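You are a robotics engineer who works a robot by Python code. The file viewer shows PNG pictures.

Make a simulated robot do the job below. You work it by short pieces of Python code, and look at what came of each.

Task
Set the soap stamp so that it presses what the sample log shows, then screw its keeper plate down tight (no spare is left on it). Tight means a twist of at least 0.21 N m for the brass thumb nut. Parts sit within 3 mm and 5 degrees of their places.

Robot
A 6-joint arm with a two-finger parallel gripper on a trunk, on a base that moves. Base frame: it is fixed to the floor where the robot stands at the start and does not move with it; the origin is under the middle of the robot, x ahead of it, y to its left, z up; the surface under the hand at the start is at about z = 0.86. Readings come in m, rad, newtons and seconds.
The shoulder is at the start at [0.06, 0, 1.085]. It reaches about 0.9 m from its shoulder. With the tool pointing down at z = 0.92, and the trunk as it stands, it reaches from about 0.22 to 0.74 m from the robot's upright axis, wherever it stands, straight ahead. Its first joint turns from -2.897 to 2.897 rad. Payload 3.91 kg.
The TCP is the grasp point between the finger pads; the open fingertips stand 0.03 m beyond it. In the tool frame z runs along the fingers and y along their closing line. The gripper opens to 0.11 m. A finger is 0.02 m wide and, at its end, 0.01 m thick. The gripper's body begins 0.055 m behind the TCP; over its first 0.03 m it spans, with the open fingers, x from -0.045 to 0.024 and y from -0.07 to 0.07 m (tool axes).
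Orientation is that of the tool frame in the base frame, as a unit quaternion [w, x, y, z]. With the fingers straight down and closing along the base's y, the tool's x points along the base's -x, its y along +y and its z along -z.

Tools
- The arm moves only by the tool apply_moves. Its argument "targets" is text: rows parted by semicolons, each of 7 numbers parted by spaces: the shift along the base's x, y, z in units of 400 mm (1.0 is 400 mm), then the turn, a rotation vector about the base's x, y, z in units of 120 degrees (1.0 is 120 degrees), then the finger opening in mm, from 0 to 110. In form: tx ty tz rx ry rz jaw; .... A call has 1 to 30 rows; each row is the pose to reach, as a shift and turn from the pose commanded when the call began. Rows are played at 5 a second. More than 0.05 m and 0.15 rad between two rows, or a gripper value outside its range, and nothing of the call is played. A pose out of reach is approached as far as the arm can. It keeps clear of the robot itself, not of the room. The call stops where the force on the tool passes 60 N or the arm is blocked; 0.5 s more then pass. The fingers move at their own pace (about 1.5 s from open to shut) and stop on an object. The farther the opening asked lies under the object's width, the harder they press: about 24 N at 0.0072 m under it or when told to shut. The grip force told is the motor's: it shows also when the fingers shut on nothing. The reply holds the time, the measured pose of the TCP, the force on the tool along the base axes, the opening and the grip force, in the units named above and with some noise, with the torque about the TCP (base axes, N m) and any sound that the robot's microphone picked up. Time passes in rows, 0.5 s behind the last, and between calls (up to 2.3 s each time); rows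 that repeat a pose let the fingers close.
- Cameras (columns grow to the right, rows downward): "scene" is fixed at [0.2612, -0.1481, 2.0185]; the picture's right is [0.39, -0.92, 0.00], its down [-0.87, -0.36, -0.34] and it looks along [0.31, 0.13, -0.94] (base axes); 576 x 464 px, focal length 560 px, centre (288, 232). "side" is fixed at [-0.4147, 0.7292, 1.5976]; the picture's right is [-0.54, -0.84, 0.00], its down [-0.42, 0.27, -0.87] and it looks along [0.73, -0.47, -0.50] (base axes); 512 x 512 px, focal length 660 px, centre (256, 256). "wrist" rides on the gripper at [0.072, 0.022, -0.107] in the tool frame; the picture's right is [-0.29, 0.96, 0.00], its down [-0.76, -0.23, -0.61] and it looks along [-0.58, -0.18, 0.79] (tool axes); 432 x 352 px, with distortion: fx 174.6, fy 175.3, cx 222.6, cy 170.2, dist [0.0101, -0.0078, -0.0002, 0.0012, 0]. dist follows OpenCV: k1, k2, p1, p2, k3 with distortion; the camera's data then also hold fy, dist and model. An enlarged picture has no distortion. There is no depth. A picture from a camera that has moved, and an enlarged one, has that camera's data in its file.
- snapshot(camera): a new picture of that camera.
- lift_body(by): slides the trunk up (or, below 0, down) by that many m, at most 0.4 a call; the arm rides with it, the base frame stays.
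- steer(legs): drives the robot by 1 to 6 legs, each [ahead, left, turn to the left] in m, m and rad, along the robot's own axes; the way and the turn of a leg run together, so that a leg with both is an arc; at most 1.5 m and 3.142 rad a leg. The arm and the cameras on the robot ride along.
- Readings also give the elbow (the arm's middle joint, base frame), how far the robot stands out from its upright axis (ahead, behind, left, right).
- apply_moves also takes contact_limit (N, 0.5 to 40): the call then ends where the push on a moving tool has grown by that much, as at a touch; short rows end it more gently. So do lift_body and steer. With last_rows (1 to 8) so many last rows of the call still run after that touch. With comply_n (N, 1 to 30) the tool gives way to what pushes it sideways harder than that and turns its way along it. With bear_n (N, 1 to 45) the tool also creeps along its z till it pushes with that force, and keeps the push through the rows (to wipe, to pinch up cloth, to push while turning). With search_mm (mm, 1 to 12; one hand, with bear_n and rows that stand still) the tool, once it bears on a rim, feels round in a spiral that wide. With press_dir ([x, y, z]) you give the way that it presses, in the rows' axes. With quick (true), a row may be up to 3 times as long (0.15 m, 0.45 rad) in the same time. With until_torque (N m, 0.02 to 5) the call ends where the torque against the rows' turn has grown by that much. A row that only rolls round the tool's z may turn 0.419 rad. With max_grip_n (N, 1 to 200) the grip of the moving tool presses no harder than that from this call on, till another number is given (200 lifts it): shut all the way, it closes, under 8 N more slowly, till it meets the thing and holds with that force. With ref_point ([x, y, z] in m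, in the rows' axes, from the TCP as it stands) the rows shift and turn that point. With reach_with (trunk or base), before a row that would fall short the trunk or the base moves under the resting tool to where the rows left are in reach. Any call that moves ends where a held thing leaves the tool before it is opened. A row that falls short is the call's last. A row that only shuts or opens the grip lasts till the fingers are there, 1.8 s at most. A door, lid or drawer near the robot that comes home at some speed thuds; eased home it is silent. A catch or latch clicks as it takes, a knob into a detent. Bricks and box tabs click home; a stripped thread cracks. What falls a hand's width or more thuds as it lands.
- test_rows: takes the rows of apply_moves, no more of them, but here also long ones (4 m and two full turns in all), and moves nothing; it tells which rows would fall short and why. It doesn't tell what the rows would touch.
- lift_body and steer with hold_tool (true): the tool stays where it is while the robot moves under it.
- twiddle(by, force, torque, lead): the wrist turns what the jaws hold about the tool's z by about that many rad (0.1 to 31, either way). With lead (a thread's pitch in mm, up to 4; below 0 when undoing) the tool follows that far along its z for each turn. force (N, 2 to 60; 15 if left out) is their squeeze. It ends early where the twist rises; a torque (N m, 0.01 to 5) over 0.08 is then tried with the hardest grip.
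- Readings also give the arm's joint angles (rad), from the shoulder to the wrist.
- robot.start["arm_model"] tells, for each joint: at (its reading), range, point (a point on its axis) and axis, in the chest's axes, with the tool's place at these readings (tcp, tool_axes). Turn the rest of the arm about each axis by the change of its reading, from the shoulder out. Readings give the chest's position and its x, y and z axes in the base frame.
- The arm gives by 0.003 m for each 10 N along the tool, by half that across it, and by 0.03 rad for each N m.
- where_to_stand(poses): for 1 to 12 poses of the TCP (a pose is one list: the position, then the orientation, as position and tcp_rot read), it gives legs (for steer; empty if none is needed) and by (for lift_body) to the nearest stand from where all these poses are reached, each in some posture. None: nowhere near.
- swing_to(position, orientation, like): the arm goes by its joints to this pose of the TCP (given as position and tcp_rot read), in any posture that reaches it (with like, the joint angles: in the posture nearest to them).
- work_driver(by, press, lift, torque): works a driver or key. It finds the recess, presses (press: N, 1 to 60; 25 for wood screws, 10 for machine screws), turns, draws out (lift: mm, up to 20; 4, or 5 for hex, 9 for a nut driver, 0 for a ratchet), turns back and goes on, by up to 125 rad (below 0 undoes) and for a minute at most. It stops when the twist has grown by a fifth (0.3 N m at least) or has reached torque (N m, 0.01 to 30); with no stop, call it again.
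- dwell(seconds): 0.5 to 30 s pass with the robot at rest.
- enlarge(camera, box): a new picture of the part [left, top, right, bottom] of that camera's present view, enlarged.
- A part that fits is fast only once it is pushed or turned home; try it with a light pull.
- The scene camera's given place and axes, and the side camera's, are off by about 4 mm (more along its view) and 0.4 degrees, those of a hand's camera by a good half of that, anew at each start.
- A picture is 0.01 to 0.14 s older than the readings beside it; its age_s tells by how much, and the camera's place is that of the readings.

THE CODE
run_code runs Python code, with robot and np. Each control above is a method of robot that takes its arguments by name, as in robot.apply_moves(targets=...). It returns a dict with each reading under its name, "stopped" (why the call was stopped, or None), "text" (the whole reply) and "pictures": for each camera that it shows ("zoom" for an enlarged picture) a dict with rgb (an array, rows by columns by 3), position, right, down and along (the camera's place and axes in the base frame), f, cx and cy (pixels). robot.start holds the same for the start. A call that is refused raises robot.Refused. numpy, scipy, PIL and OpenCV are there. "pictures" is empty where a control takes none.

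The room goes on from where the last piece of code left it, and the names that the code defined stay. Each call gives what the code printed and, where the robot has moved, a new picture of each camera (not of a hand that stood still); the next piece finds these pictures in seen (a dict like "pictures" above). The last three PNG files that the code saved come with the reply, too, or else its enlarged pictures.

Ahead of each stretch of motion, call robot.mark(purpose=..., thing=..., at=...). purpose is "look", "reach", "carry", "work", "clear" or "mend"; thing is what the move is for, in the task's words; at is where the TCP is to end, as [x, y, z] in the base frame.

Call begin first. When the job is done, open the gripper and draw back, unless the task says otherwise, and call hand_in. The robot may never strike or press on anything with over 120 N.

Request:
begin()

```text
The code runs in /workdir/runs/start0.
time_s: 0.0
position: [0.4385, 0.0032, 1.1706]
tcp_rot: [0.0, 0.0, 1.0, 0.0]
wrist_force: [-0.4, -0.1, 0.1]
ft_torque: [0.01, 0.02, 0.02]
gripper_width: 0.1102
finger_force: 0.1
joint angles: [-0.007, 0.213, 0.0, 1.48, 0.0, 1.449, 0.007]
elbow: [0.1067, -0.0007, 1.4447]
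trunk travel left (down, up): [-0.525, 0.065]
robot x, y, heading: [0.0014, 0.001, 0.0]
stands out: [0.483, 0.296, 0.296, 0.296]
chest position: [0.0001, 0.0009, 1.085]
chest axes: [[1.0, 0.0, -0.0004], [0.0, 1.0, -0.0005], [0.0004, 0.0005, 1.0]]
at 0 s; pictures: scene, wrist, side
```

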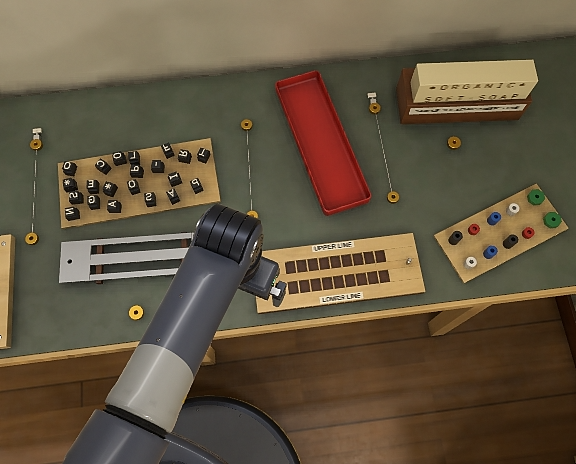

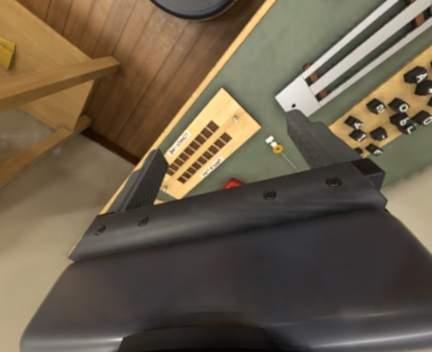

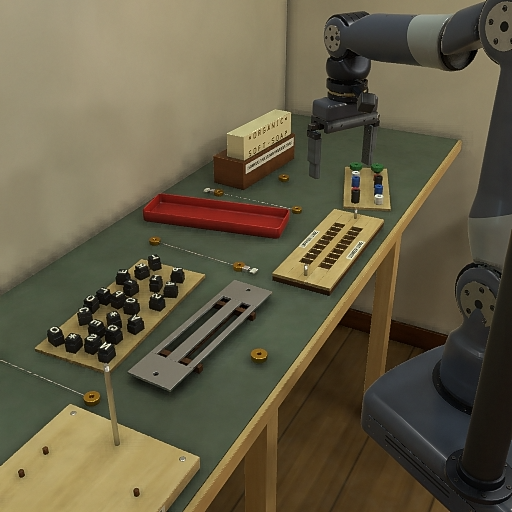

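```python
from PIL import Image
import cv2, os
print(robot.start.keys())
print(robot.start['arm_model'])
def save(p,name,scale=1):
    im=Image.fromarray(np.asarray(p['rgb']).astype(np.uint8))
    if scale!=1: im=im.resize((int(im.width*scale),int(im.height*scale)),Image.LANCZOS)
    im.save(name)
Z={}
def zoom(cam,box,name,scale=1):
    r=robot.enlarge(camera=cam,box=box)
    p=r['pictures']['zoom']; Z[name]=p
    save(p,name+'.png',scale)
    print(name,p['rgb'].shape,{k:v for k,v in p.items() if k!='rgb'})
    return p
zoom('scene',[395,45,545,135],'log')
zoom('scene',[50,130,230,235],'types')
zoom('scene',[245,220,435,320],'stamp')
```

```text
dict_keys(['stopped', 'text', 'time_s', 'position', 'tcp_rot', 'wrist_force', 'ft_torque', 'gripper_width', 'finger_force', 'joint angles', 'elbow', 'trunk travel left (down, up)', 'robot x, y, heading', 'stands out', 'chest position', 'chest axes', 'pictures', 'arm_model'])
{'at': [-0.0075, 0.21293, 0.0, 1.47986, -0.00017, 1.4488, 0.0075], 'range': [[-2.86234, 2.86234], [-1.46608, 2.05949], [0.0, 0.0], [0.03491, 2.6529], [-2.86234, 2.86234], [-2.00713, 2.00713], [-3.00197, 3.00197]], 'point': [[0.0596, -0.0004, -0.1654], [0.0596, -0.0005, 0.0002], [0.0826, -0.0004, 0.1069], [0.107, -0.0003, 0.3623], [0.2101, 0.0005, 0.3195], [0.4369, 0.0022, 0.2918], [0.4369, 0.0022, 0.2218]], 'axis': [[0.0004, 0.0005, -1.0], [-0.0075, 1.0, 0.0005], [0.0, 0.0, 0.0], [-0.0075, 1.0, 0.0005], [0.9926, 0.0075, -0.1213], [-0.0075, 1.0, 0.0004], [0.0004, 0.0004, -1.0]], 'slides': [False, False, False, False, False, False, False], 'tcp': [0.437, 0.0023, 0.0868], 'tool_axes': [[-1.0, 0.0, -0.0004], [0.0, 1.0, 0.0004], [0.0004, 0.0004, -1.0]]}
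log (464, 576, 3) {'position': array([ 0.2612, -0.1481,  2.0185]), 'right': array([ 0.3859, -0.9226,  0.    ]), 'down': array([-0.8683, -0.3632, -0.3378]), 'along': array([ 0.3117,  0.1304, -0.9412]), 'f': 2151.8, 'cx': -410.9, 'cy': 777.3, 'age_s': 0.032}
types (464, 576, 3) {'position': array([ 0.2612, -0.1481,  2.0185]), 'right': array([ 0.3859, -0.9226,  0.    ]), 'down': array([-0.8683, -0.3632, -0.3378]), 'along': array([ 0.3117,  0.1304, -0.9412]), 'f': 1793.2, 'cx': 761.6, 'cy': 390.4, 'age_s': 0.032}
stamp (464, 576, 3) {'position': array([ 0.2612, -0.1481,  2.0185]), 'right': array([ 0.3859, -0.9226,  0.    ]), 'down': array([-0.8683, -0.3632, -0.3378]), 'along': array([ 0.3117,  0.1304, -0.9412]), 'f': 1698.8, 'cx': 130.4, 'cy': 116.8, 'age_s': 0.032}
at 0 s; pictures: log.png, types.png, stamp.png
```

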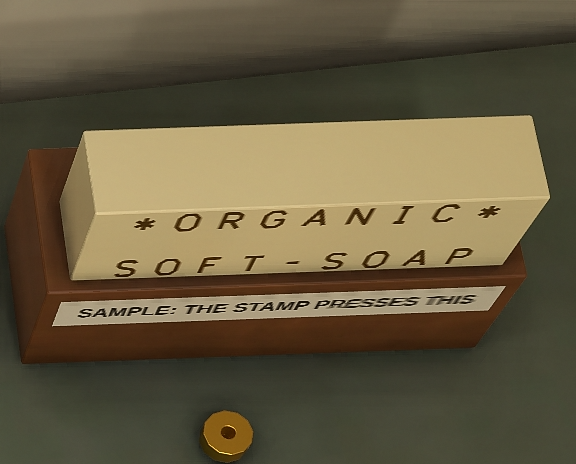

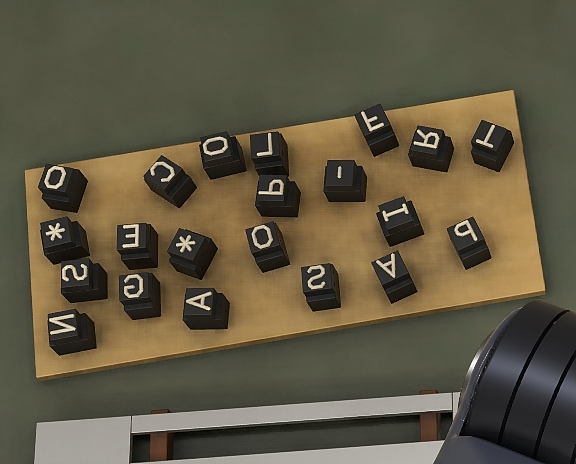

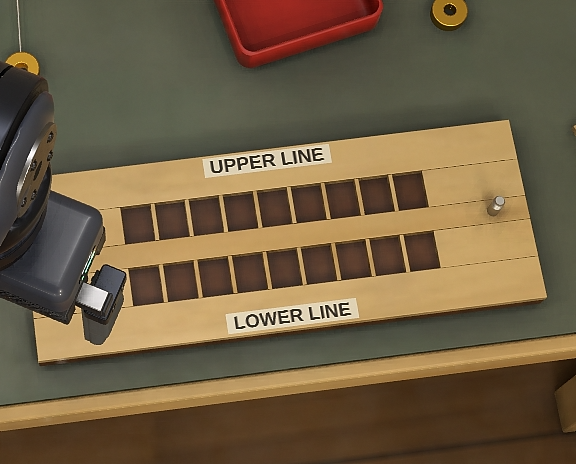

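```python
zoom('side',[20,240,210,380],'s_types',1.6)
zoom('side',[260,195,400,305],'s_stamp',1.6)
zoom('side',[120,265,290,400],'s_plate',1.6)
```

```text
s_types (512, 512, 3) {'position': array([-0.4147,  0.7292,  1.5976]), 'right': array([-0.54  , -0.8417,  0.    ]), 'down': array([-0.4184,  0.2684, -0.8677]), 'along': array([ 0.7303, -0.4685, -0.4971]), 'f': 1779.1, 'cx': 636.0, 'cy': 110.5, 'age_s': 0.029}
s_stamp (512, 512, 3) {'position': array([-0.4147,  0.7292,  1.5976]), 'right': array([-0.54  , -0.8417,  0.    ]), 'down': array([-0.4184,  0.2684, -0.8677]), 'along': array([ 0.7303, -0.4685, -0.4971]), 'f': 2414.6, 'cx': -14.6, 'cy': 277.9, 'age_s': 0.029}
s_plate (512, 512, 3) {'position': array([-0.4147,  0.7292,  1.5976]), 'right': array([-0.54  , -0.8417,  0.    ]), 'down': array([-0.4184,  0.2684, -0.8677]), 'along': array([ 0.7303, -0.4685, -0.4971]), 'f': 1988.5, 'cx': 409.6, 'cy': 25.6, 'age_s': 0.029}
at 0 s; pictures: s_types.png, s_stamp.png, s_plate.png
```

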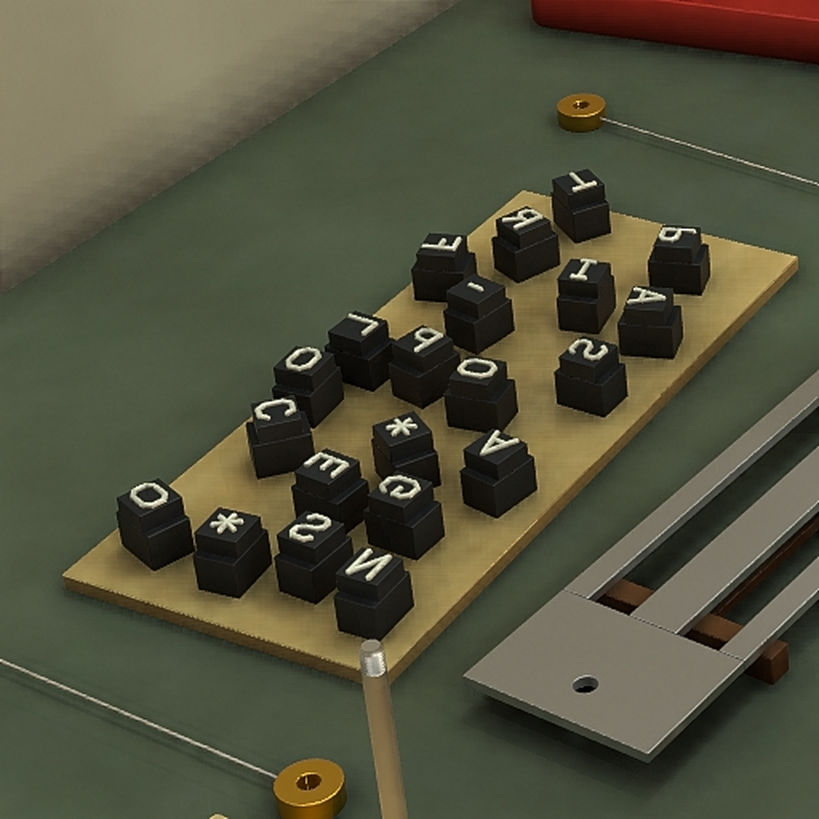

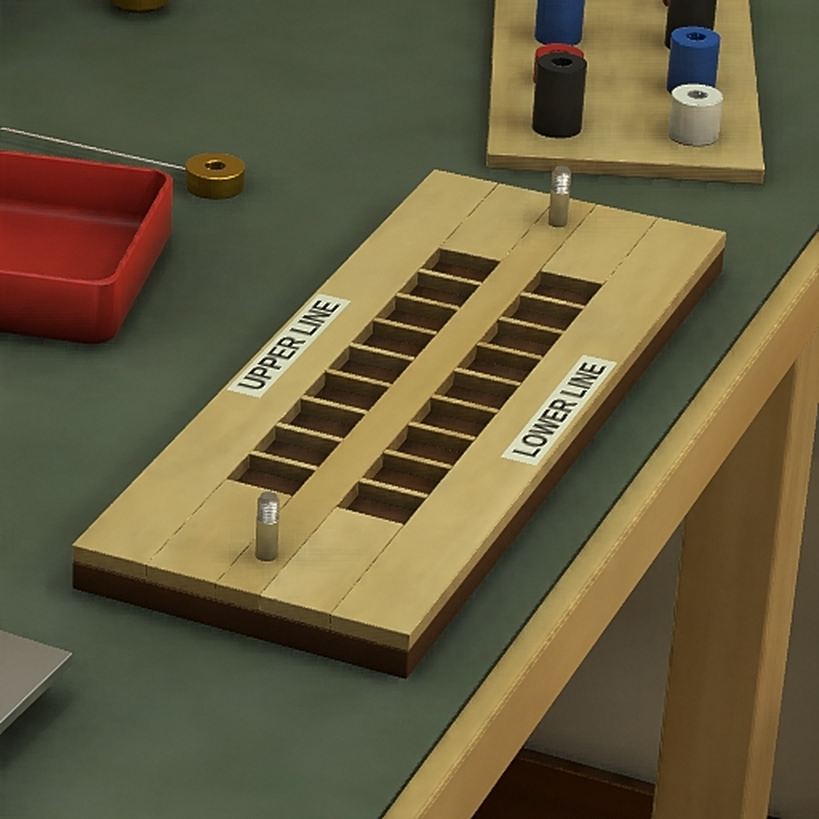

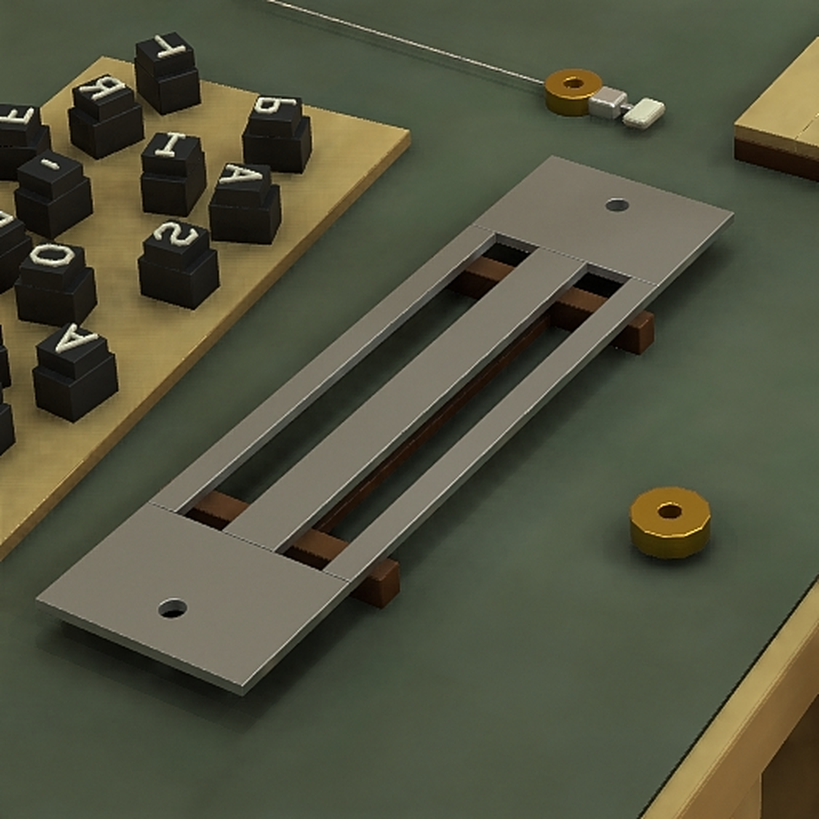

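```python
zoom('scene',[52,148,148,226],'tA',2)
zoom('scene',[126,136,222,214],'tB',2)
zoom('side',[200,100,310,200],'s_log',1.6)
```

```text
tA (464, 576, 3) {'position': array([ 0.2612, -0.1481,  2.0185]), 'right': array([ 0.3859, -0.9226,  0.    ]), 'down': array([-0.8683, -0.3632, -0.3378]), 'along': array([ 0.3117,  0.1304, -0.9412]), 'f': 3333.5, 'cx': 1406.4, 'cy': 499.7, 'age_s': 0.032}
tB (464, 576, 3) {'position': array([ 0.2612, -0.1481,  2.0185]), 'right': array([ 0.3859, -0.9226,  0.    ]), 'down': array([-0.8683, -0.3632, -0.3378]), 'along': array([ 0.3117,  0.1304, -0.9412]), 'f': 3333.5, 'cx': 966.2, 'cy': 571.1, 'age_s': 0.032}
s_log (512, 512, 3) {'position': array([-0.4147,  0.7292,  1.5976]), 'right': array([-0.54  , -0.8417,  0.    ]), 'down': array([-0.4184,  0.2684, -0.8677]), 'along': array([ 0.7303, -0.4685, -0.4971]), 'f': 3073.1, 'cx': 260.7, 'cy': 749.4, 'age_s': 0.029}
at 0 s; pictures: tA.png, tB.png, s_log.png
```

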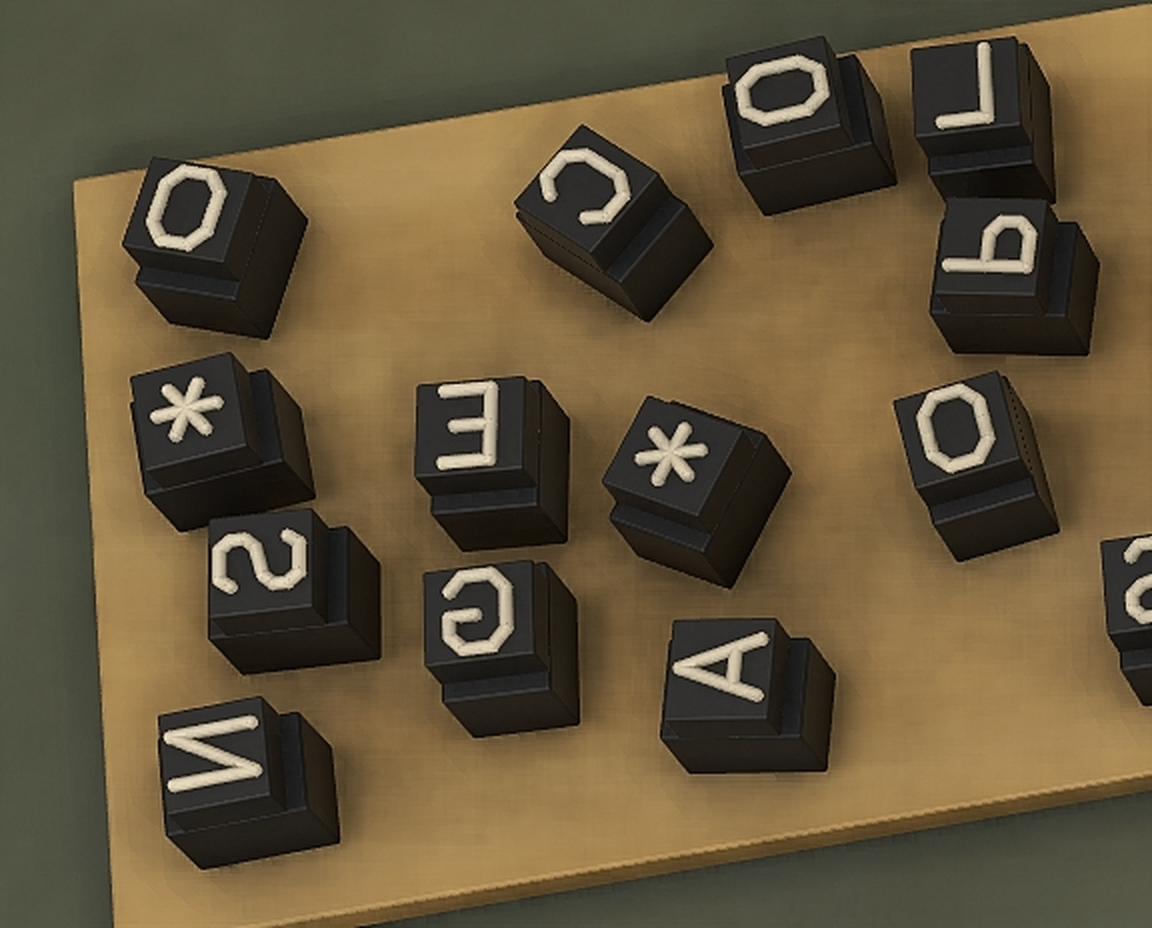

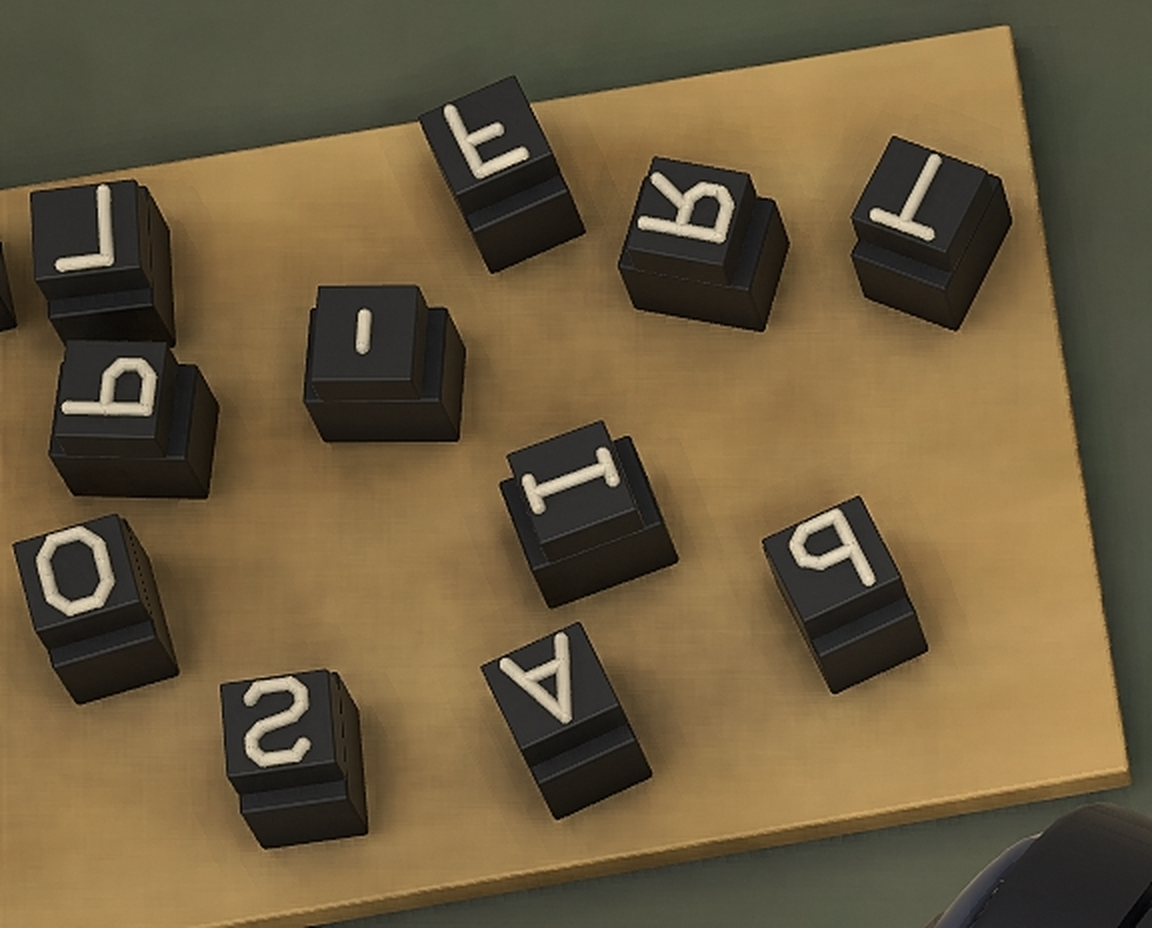

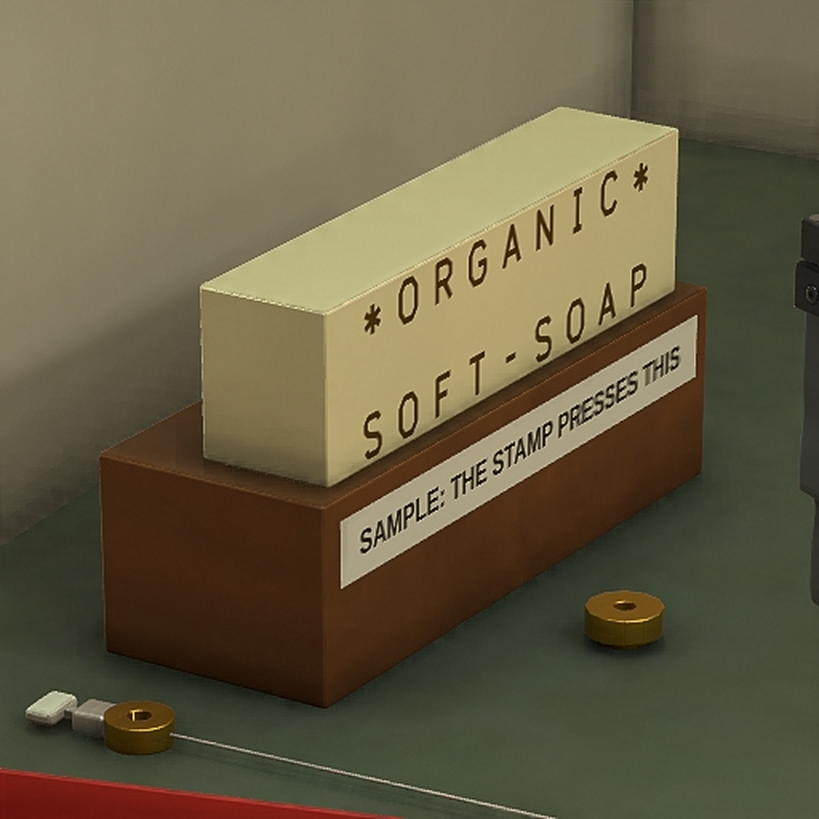

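```python
def ray(p,u,v):
    d=np.array(p['along'])+np.array(p['right'])*(u-p['cx'])/p['f']+np.array(p['down'])*(v-p['cy'])/p['f']
    return np.array(p['position']),d/np.linalg.norm(d)
def onz(p,u,v,z):
    o,d=ray(p,u,v); return o+d*(z-o[2])/d[2]
def tri(*obs):
    A=np.zeros((3,3));b=np.zeros(3);R=[]
    for p,u,v in obs:
        o,d=ray(p,u,v);M=np.eye(3)-np.outer(d,d);A+=M;b+=M@o;R.append((M,o))
    X=np.linalg.solve(A,b)
    return X,[round(float(np.linalg.norm(M@(X-o)))*1000,1) for M,o in R]
def proj(p,X):
    d=np.asarray(X)-np.array(p['position'])
    z=d@np.array(p['along'])
    return np.stack([p['cx']+p['f']*(d@np.array(p['right']))/z,p['cy']+p['f']*(d@np.array(p['down']))/z],-1)
np.set_printoptions(precision=4,suppress=True,linewidth=160)
k=1.6
print('board', tri((Z['types'],25,170),(Z['s_types'],63/k,577/k)), tri((Z['types'],514,90),(Z['s_types'],524/k,191/k)), tri((Z['types'],545,291),(Z['s_types'],798/k,258/k)))
print('stamp', tri((Z['stamp'],510,120),(Z['s_stamp'],435/k,170/k)),tri((Z['stamp'],547,297),(Z['s_stamp'],726/k,233/k)),tri((Z['stamp'],39,361),(Z['s_stamp'],409/k,637/k)))
print('stud', tri((Z['stamp'],499,201),(Z['s_stamp'],561/k,171/k)))
print('nut1', tri((Z['log'],228,432),(Z['s_log'],624/k,605/k)))
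S=robot.start['pictures']
print('nut2', tri((S['scene'],136,312),(Z['s_plate'],670/k,511/k)))
print('plate hole', tri((S['scene'],70,261),(Z['s_plate'],173/k,608/k)))
print('type O', tri((Z['tA'],186/2,207/2),(Z['s_types'],149/k,495/k)))
print('type T', tri((Z['tB'],936/2,160/2),(Z['s_types'],570/k,178/k)))
print('type *', tri((Z['tA'],186/2,408/2),(Z['s_types'],227/k,522/k)))
print({k:v for k,v in S['wrist'].items() if k!='rgb'})
zoom('wrist',[130,70,290,210],'w0',1.6)
zoom('side',[295,85,395,185],'s_grip',1.6)
zoom('scene',[215,235,311,312],'c_grip',1.6)
```

```text
board (array([0.591 , 0.5562, 0.87  ]), [2.9, 2.9]) (array([0.7837, 0.2635, 0.8689]), [3.0, 3.0]) (array([0.65  , 0.1768, 0.8684]), [2.2, 2.2])
stamp (array([ 0.7396, -0.2422,  0.877 ]), [2.3, 2.3]) (array([ 0.6268, -0.3063,  0.8769]), [2.0, 2.0]) (array([ 0.4514, -0.0019,  0.8779]), [1.6, 1.6])
stud (array([ 0.6703, -0.2517,  0.9021]), [2.0, 2.0])
nut1 (array([ 0.9885, -0.2601,  0.8737]), [3.1, 3.1])
nut2 (array([0.3559, 0.2304, 0.8756]), [1.7, 1.7])
plate hole (array([0.3982, 0.4082, 0.8814]), [2.1, 2.1])
type O (array([0.5861, 0.5168, 0.8989]), [2.5, 2.5])
type T (array([0.7406, 0.2553, 0.8947]), [2.7, 2.7])
type * (array([0.5503, 0.4959, 0.8991]), [2.4, 2.4])
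{'position': array([0.3663, 0.0247, 1.2771]), 'right': array([ 0.2899,  0.9571, -0.0019]), 'down': array([ 0.7598, -0.2289,  0.6085]), 'along': array([ 0.5819, -0.1779, -0.7936]), 'f': 174.6, 'cx': 222.6, 'cy': 170.2, 'fy': 175.3, 'dist': array([ 0.0101, -0.0078, -0.0002,  0.0012,  0.    ]), 'model': 'radial', 'age_s': 0.052}
w0 (349, 432, 3) {'position': array([0.3663, 0.0247, 1.2771]), 'right': array([ 0.2899,  0.9571, -0.0019]), 'down': array([ 0.7598, -0.2289,  0.6085]), 'along': array([ 0.5819, -0.1779, -0.7936]), 'f': 438.4, 'cx': 247.8, 'cy': 249.7, 'age_s': 0.052}
s_grip (512, 512, 3) {'position': array([-0.4147,  0.7292,  1.5976]), 'right': array([-0.54  , -0.8417,  0.    ]), 'down': array([-0.4184,  0.2684, -0.8677]), 'along': array([ 0.7303, -0.4685, -0.4971]), 'f': 3380.4, 'cx': -199.7, 'cy': 875.5, 'age_s': 0.029}
c_grip (464, 576, 3) {'position': array([ 0.2612, -0.1481,  2.0185]), 'right': array([ 0.3859, -0.9226,  0.    ]), 'down': array([-0.8683, -0.3632, -0.3378]), 'along': array([ 0.3117,  0.1304, -0.9412]), 'f': 3362.2, 'cx': 438.0, 'cy': -17.0, 'age_s': 0.032}
at 0 s; pictures: w0.png, s_grip.png, c_grip.png
```

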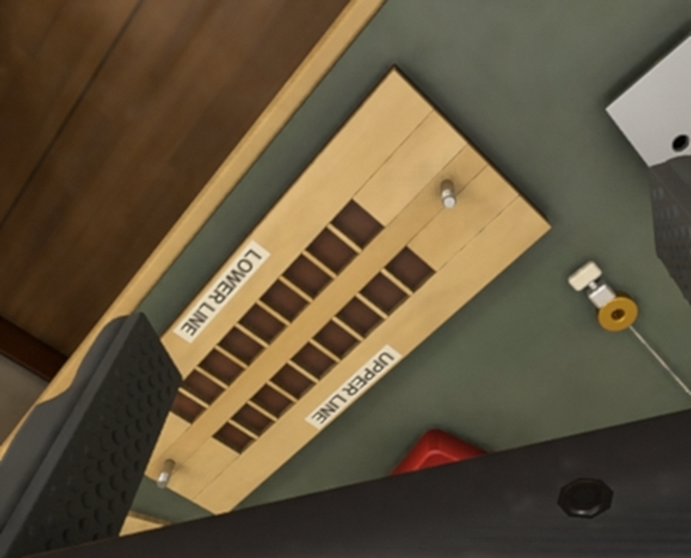

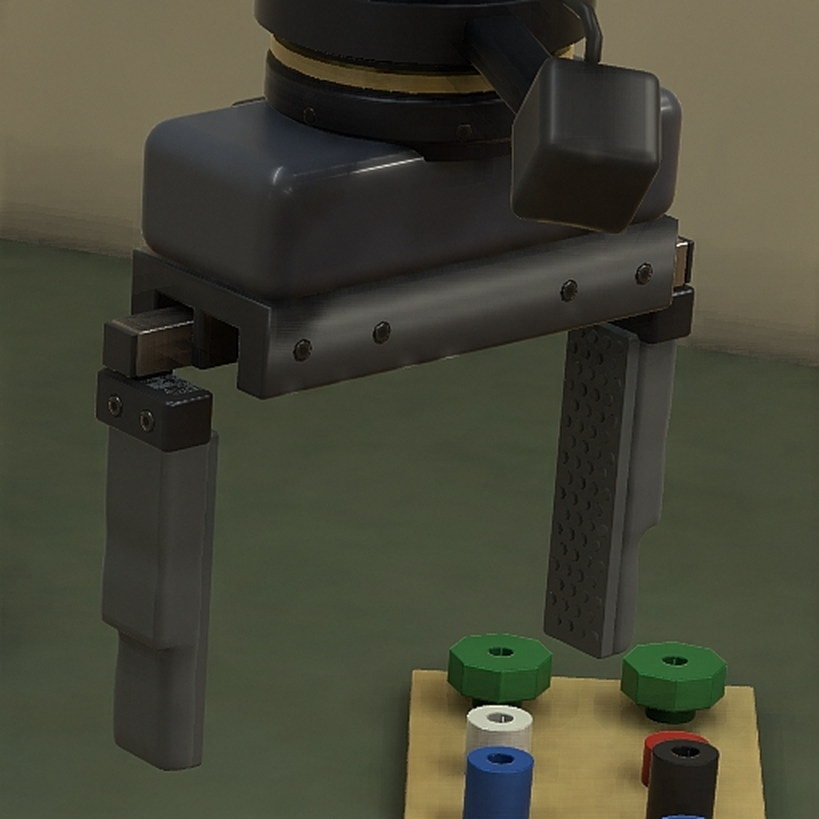

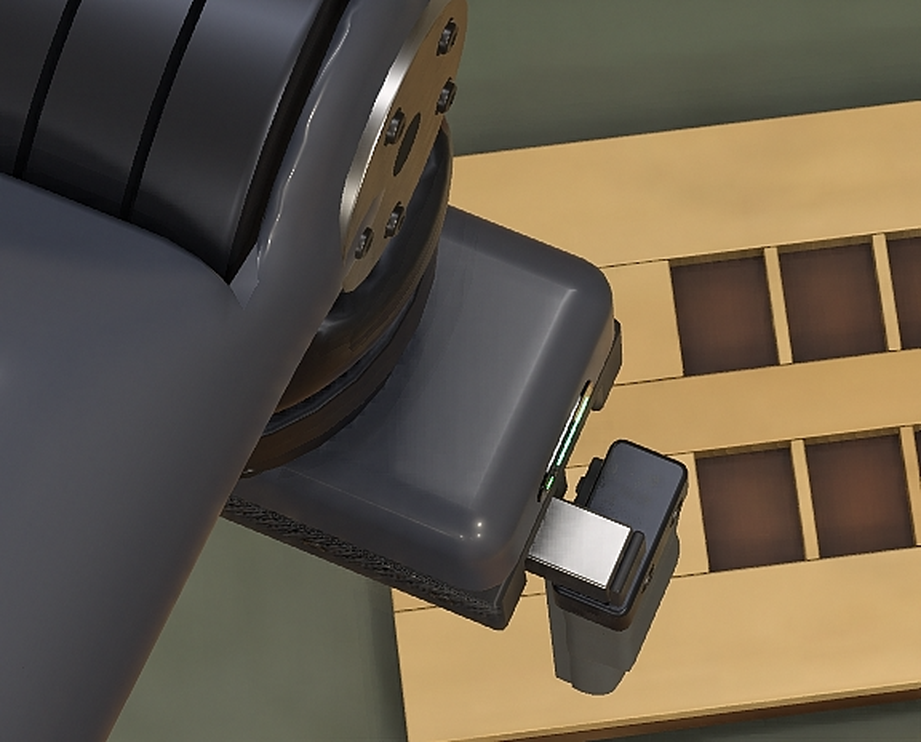

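```python
import time,pickle
from scipy.spatial.transform import Rotation as Rot
from scipy.optimize import least_squares, minimize
from scipy import ndimage as ndi
CAMI={'scene':(576,464,560.37,288,232),'side':(512,512,660.23,256,256),'wrist':(432,352,174.6,222.6,170.2)}
def mosaic(cam,box,s=6,ov=4):
    W,H,f,cx,cy=CAMI[cam]
    tw,th=W/s,H/s
    tw=int(round(tw));th=int(round(th))
    l,t,r,b=box
    F=f*s; CX=(cx-l)*s; CY=(cy-t)*s
    Wo,Ho=int((r-l)*s),int((b-t)*s)
    acc=np.zeros((Ho,Wo,3),np.float32);wt=np.zeros((Ho,Wo),np.float32)
    nx=max(1,int(np.ceil((r-l-ov)/(tw-ov))));ny=max(1,int(np.ceil((b-t-ov)/(th-ov))))
    xs=np.linspace(l,r-tw,nx) if nx>1 else [(l+r-tw)/2]; ys=np.linspace(t,b-th,ny) if ny>1 else [(t+b-th)/2]
    ps=[]
    for y in ys:
        for x in xs:
            x0=int(np.clip(round(x),0,W-tw));y0=int(np.clip(round(y),0,H-th))
            p=robot.enlarge(camera=cam,box=[x0,y0,x0+tw,y0+th])['pictures']['zoom'];ps.append(p)
            k=F/p['f']
            M=np.array([[k,0,CX-k*p['cx']+(k-1)*0.5],[0,k,CY-k*p['cy']+(k-1)*0.5]])
            im=p['rgb'].astype(np.float32)
            w=np.ones(im.shape[:2],np.float32);w[:3]=0;w[-3:]=0;w[:,:3]=0;w[:,-3:]=0;w=cv2.GaussianBlur(w,(0,0),1.0,borderType=cv2.BORDER_CONSTANT)**4+1e-6
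            wi=cv2.warpAffine(w,M,(Wo,Ho));acc+=cv2.warpAffine(im,M,(Wo,Ho),flags=cv2.INTER_CUBIC,borderMode=cv2.BORDER_REPLICATE)*wi[...,None];wt+=wi
    out=dict(rgb=np.clip(acc/np.maximum(wt,1e-9)[...,None],0,255).astype(np.uint8),f=F,cx=CX-0.5,cy=CY-0.5,cam=cam)
    for key in ['position','right','down','along']: out[key]=np.mean([p[key] for p in ps],0)
    out['pos_sd']=np.std([p['position'] for p in ps],0);out['ax_sd']=np.std([p['along'] for p in ps],0)
    return out
t=time.time()
MC0=mosaic('scene',[20,100,500,340]);print(time.time()-t)
MS0=mosaic('side',[20,90,420,410]);print(time.time()-t)
MW0=mosaic('wrist',[100,60,420,230]);print(time.time()-t,MW0['pos_sd'],MW0['ax_sd'],MW0['position'])
save(MC0,'mc0.png',0.6);save(MS0,'ms0.png',0.6);save(MW0,'mw0.png',0.8)
```

```text
30.2522189617157
57.64204978942871
71.62063574790955 [0. 0. 0.] [0. 0. 0.] [0.3663 0.0247 1.2771]
at 0 s; pictures: mc0.png, ms0.png, mw0.png
```

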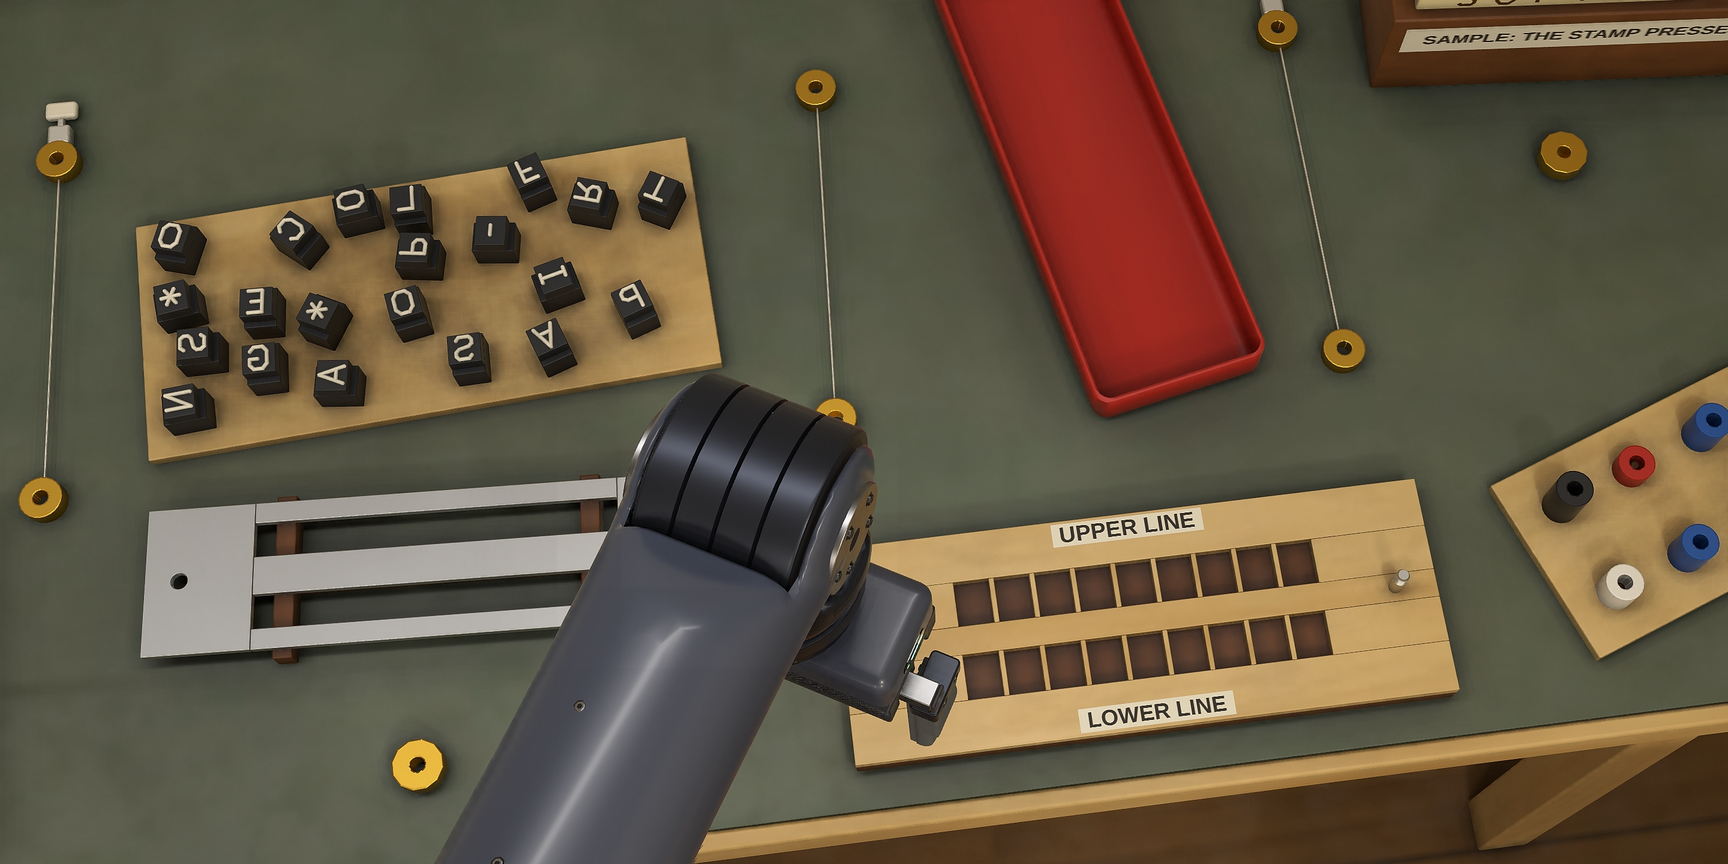

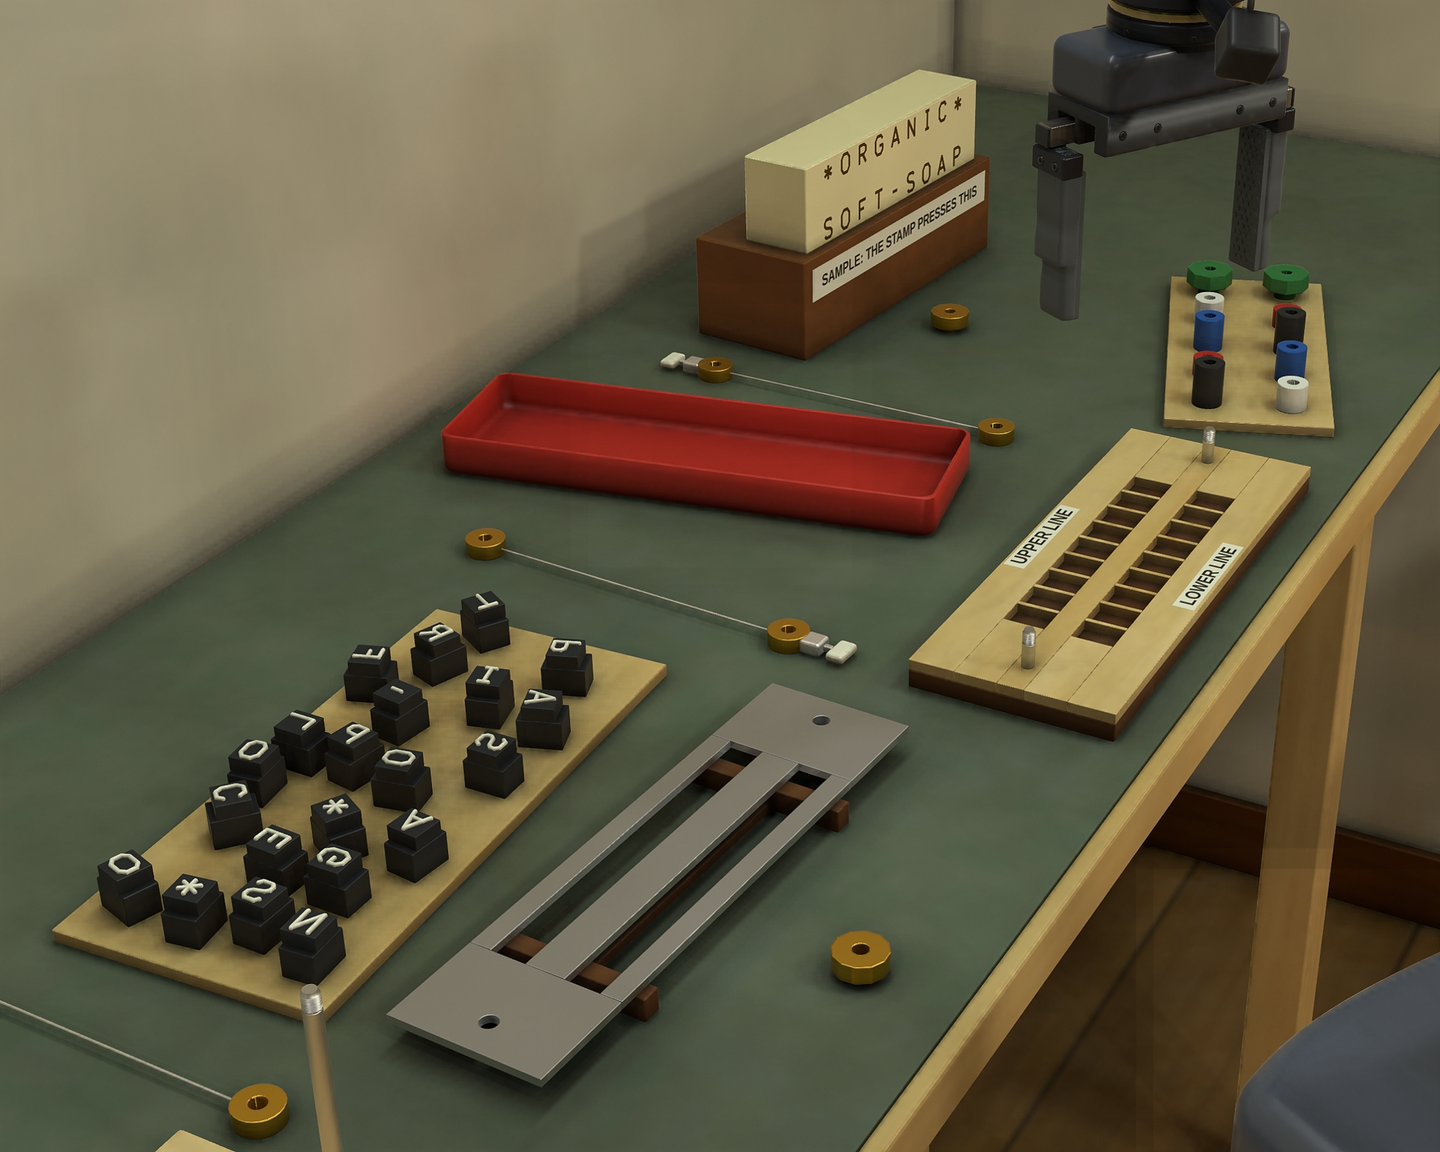

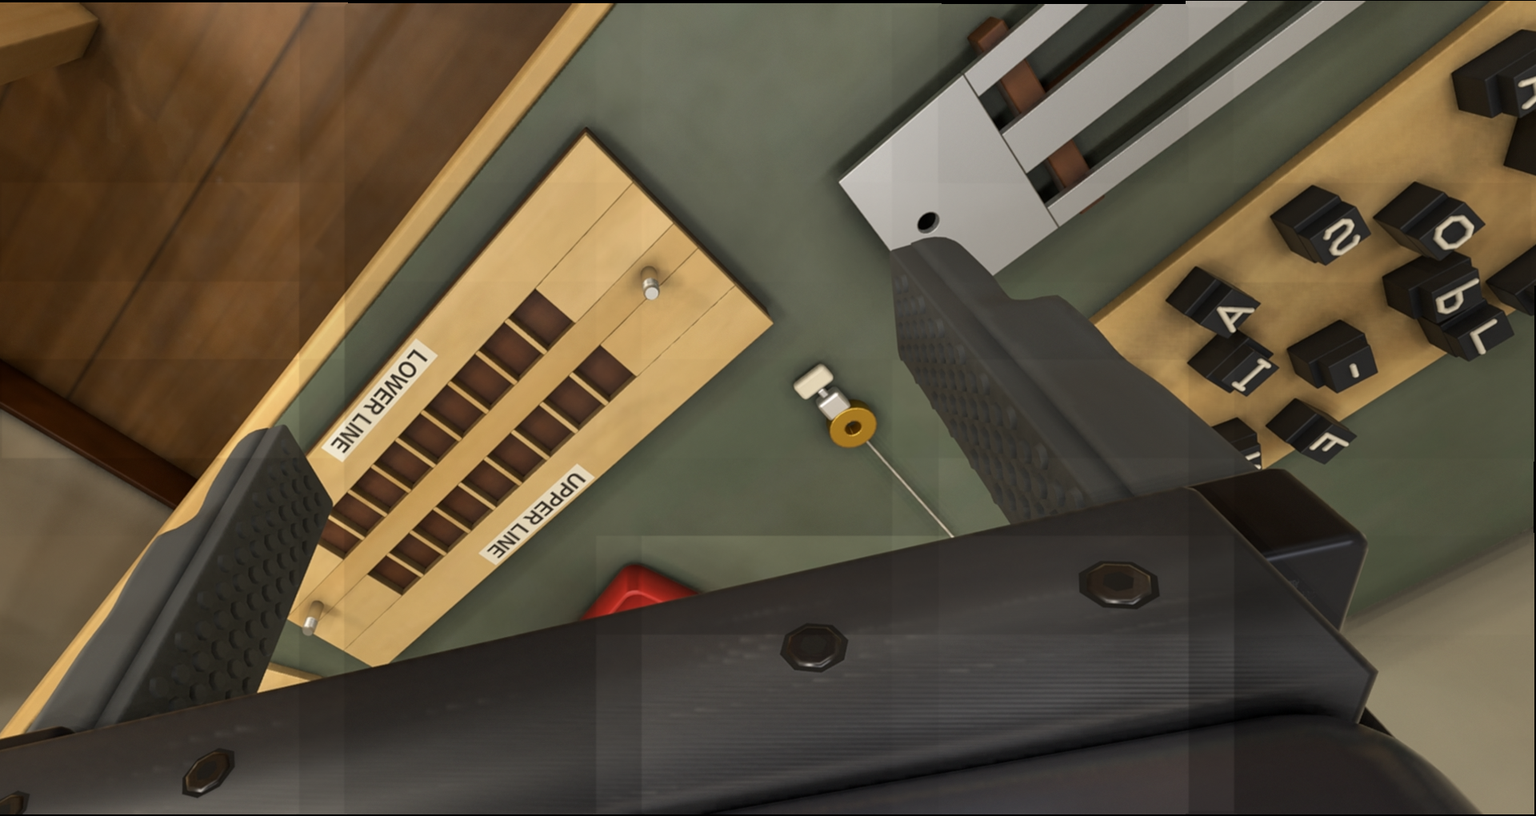

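```python
def q2R(q): return Rot.from_quat([q[1],q[2],q[3],q[0]]).as_matrix()
def corr(p,e):
    # e: 3 shift + 3 rotation, both in the camera's own axes
    A=np.stack([p['right'],p['down'],p['along']],1)
    U,_,Vt=np.linalg.svd(A);A=U@Vt
    B=A@Rot.from_rotvec(e[3:6]).as_matrix()
    q=dict(p);q['position']=np.array(p['position'])+A@e[:3];q['right'],q['down'],q['along']=B[:,0],B[:,1],B[:,2]
    return q
F={
'sFR':dict(C=(1414,479),S=(1133,429)),'sNR':dict(C=(1459,690),S=(1311,467)),'sNL':dict(C=(857,766),S=(1114,716),W=(585,133)),'sFL':dict(S=(909,659),W=(773,323)),
'uFL':dict(C=(953,583),S=(1005,616),W=(635,376)),'uNL':dict(C=(958,627),W=(605,345)),'uFR':dict(C=(1311,539),S=(1137,477),W=(403,595)),'uNR':dict(C=(1319,582),S=(1172,484),W=(369,573)),
'lFL':dict(C=(962,656),S=(1071,635),W=(573,322)),'lNL':dict(C=(968,700),S=(1113,647),W=(535,289)),'lFR':dict(C=(1324,611),S=(1198,491),W=(343,557)),'lNR':dict(C=(1333,655),S=(1235,499)),
'studR':dict(C=(1403,576),S=(1210,430),W=(309,629)),'studL':dict(S=(1028,630),W=(652,292)),
'pFL':dict(C=(149,511),S=(387,1015)),'pNL':dict(C=(140,657),S=(541,1080)),'pNR':dict(S=(908,726),W=(839,181)),'hL':dict(C=(179,581),S=(489,1021)),'hR':dict(S=(821,720),W=(928,221)),
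'bFL':dict(C=(136,227),S=(53,932)),'bFR':dict(C=(685,138),S=(437,610)),'bNR':dict(C=(721,364),S=(667,664)),
'nut2':dict(C=(417,764),S=(860,948)),'nut1':dict(C=(1564,152),S=(950,311)),'d1':dict(C=(815,87),S=(485,537)),'d2':dict(C=(1344,347),S=(997,426)),'d3':dict(C=(1278,27),S=(715,363)),'d4':dict(C=(40,497),S=(258,1102)),'d5':dict(S=(788,629),W=(853,427)),
'dash':dict(C=(490.5,230),S=(399.5,690),W=(1354,370)),
}
IM={'C':(MC0,.6),'S':(MS0,.6),'W':(MW0,.8)}
P0=np.array(robot.start['position']);R0=q2R(robot.start['tcp_rot'])
G=[('W',(890,250),(.01,.055,.03)),('W',(898,352),(-.01,.055,.03)),('W',(283,425),(.01,-.055,.03)),('W',(333,503),(-.01,-.055,.03)),('S',(1228,258),(-.01,-.055,.03)),('S',(1256,270),(.01,-.055,.03))]
for c,uv,X in G: print(c,uv,proj(IM[c][0],P0+R0@np.array(X))*IM[c][1])
names=list(F)
X0=np.array([tri(*[(IM[c][0],uv[0]/IM[c][1],uv[1]/IM[c][1]) for c,uv in F[n].items()])[0] for n in names])
flat=[['sFR','sNR','sNL','sFL','uFL','uNL','uFR','uNR','lFL','lNL','lFR','lNR'],['pFL','pNL','pNR','hL','hR'],['bFL','bFR','bNR'],['nut1','nut2'],['d1','d2','d3','d4','d5'],['studR','studL']]
def res(x):
    cams={c:corr(IM[c][0],x[6*i:6*i+6]) for i,c in enumerate('CSW')}
    X=x[18:].reshape(-1,3);r=[]
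    for n,Xn in zip(names,X):
        for c,uv in F[n].items(): r+=list((proj(cams[c],Xn)-np.array(uv)/IM[c][1])/1.2)
    for c,uv,Xg in G: r+=list((proj(cams[c],P0+R0@np.array(Xg))-np.array(uv)/IM[c][1])/(5 if c=='W' else 3))
    for g in flat:
        z=X[[names.index(n) for n in g],2];r+=list((z-z.mean())/0.0002)
    r+=list(x[:18]/np.array([.003,.003,.005,.005,.005,.005]*2+[.002,.002,.003,.003,.003,.003]))
    return np.array(r)
sol=least_squares(res,np.r_[np.zeros(18),X0.ravel()],x_scale=1e-3,loss='soft_l1')
print(sol.x[:18].reshape(3,6)*1000, np.sqrt(np.mean(sol.fun**2)))
cov=np.linalg.inv(sol.jac.T@sol.jac);sd=np.sqrt(np.diag(cov))
XX=dict(zip(names,sol.x[18:].reshape(-1,3)))
for i,n in enumerate(names): print(n,XX[n],sd[18+3*i:21+3*i]*1000)
EC,ES,EW=sol.x[:6],sol.x[6:12],sol.x[12:18]
for c,uv,X in G: print(c,uv,proj(corr(IM[c][0],{'W':EW,'S':ES}[c]),P0+R0@np.array(X))*IM[c][1])
```

```text
W (890, 250) [892.6439 265.6405]
W (898, 352) [901.3968 370.8032]
W (283, 425) [296.9698 431.6248]
W (333, 503) [345.5486 513.2869]
S (1228, 258) [1220.8208  258.796 ]
S (1256, 270) [1246.5443  271.1589]
[[ 1.0627  0.5233  8.1386  0.1433  0.5242 -0.7376]
 [ 1.0885  1.1681 -1.8859 -0.0997 -3.7286 -2.6035]
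 [ 1.8717  1.1662  2.53   -4.9288 -1.7609  3.8696]] 0.7548659802337334
sFR [ 0.7411 -0.2404  0.8752] [2.4747 1.7157 1.7469]
sNR [ 0.6289 -0.305   0.8752] [1.9944 1.8983 1.7449]
sNL [ 0.4538 -0.0019  0.8751] [1.2034 0.8025 1.7457]
sFL [0.5669 0.0628 0.8752] [1.6214 0.8099 1.7403]
uFL [ 0.5753 -0.0119  0.8753] [1.6252 0.8805 1.7498]
uNL [ 0.5526 -0.0238  0.8752] [1.6487 1.0953 1.7467]
uFR [ 0.682  -0.1961  0.8752] [2.1577 1.5159 1.7447]
uNR [ 0.659  -0.209   0.8752] [2.0538 1.5332 1.7446]
lFL [ 0.5369 -0.0334  0.8753] [1.465 0.942 1.746]
lNL [ 0.5141 -0.0466  0.8752] [1.4107 0.9109 1.7419]
lFR [ 0.6429 -0.2179  0.8752] [2.0025 1.5573 1.7435]
lNR [ 0.6205 -0.2312  0.8752] [1.9036 1.596  1.7438]
studR [ 0.6727 -0.2511  0.8992] [2.1058 1.6925 1.6751]
studL [0.5235 0.0093 0.8993] [1.3887 0.7758 1.676 ]
pFL [0.4315 0.4465 0.875 ] [1.6135 1.9588 1.8078]
pNL [0.352  0.4056 0.875 ] [1.444  1.7829 1.8037]
pNR [0.5072 0.1031 0.875 ] [1.3776 0.8114 1.7927]
hL [0.4012 0.4082 0.8751] [1.5007 1.7958 1.8048]
hR [0.538  0.1411 0.875 ] [1.5356 0.9093 1.8002]
bFL [0.5948 0.5574 0.8631] [2.1822 2.4983 2.0171]
bFR [0.7869 0.2649 0.8632] [2.5742 1.5004 2.0081]
bNR [0.6534 0.1768 0.8632] [1.9822 1.1213 2.0162]
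nut2 [0.3592 0.2298 0.8706] [1.225 1.159 1.836]
nut1 [ 0.991  -0.2585  0.8705] [3.6547 2.0267 1.8562]
d1 [0.8519 0.2022 0.8664] [2.8607 1.4069 1.9251]
d2 [ 0.8105 -0.1739  0.8663] [2.7243 1.5435 1.9191]
d3 [ 1.0102 -0.059   0.8663] [3.6405 1.5261 1.9275]
d4 [0.4157 0.5162 0.8664] [1.6881 2.2488 1.9179]
d5 [0.647  0.0969 0.8663] [1.9852 0.9763 1.9162]
dash [0.6694 0.3373 0.8919] [2.1132 1.6397 1.9065]
W (890, 250) [887.8814 247.6558]
W (898, 352) [897.4933 355.8896]
W (283, 425) [283.2544 420.8425]
W (333, 503) [334.0187 504.103 ]
S (1228, 258) [1228.1203  257.5542]
S (1256, 270) [1253.7686  269.9374]
at 0 s; pictures: none, as the robot has not moved
```

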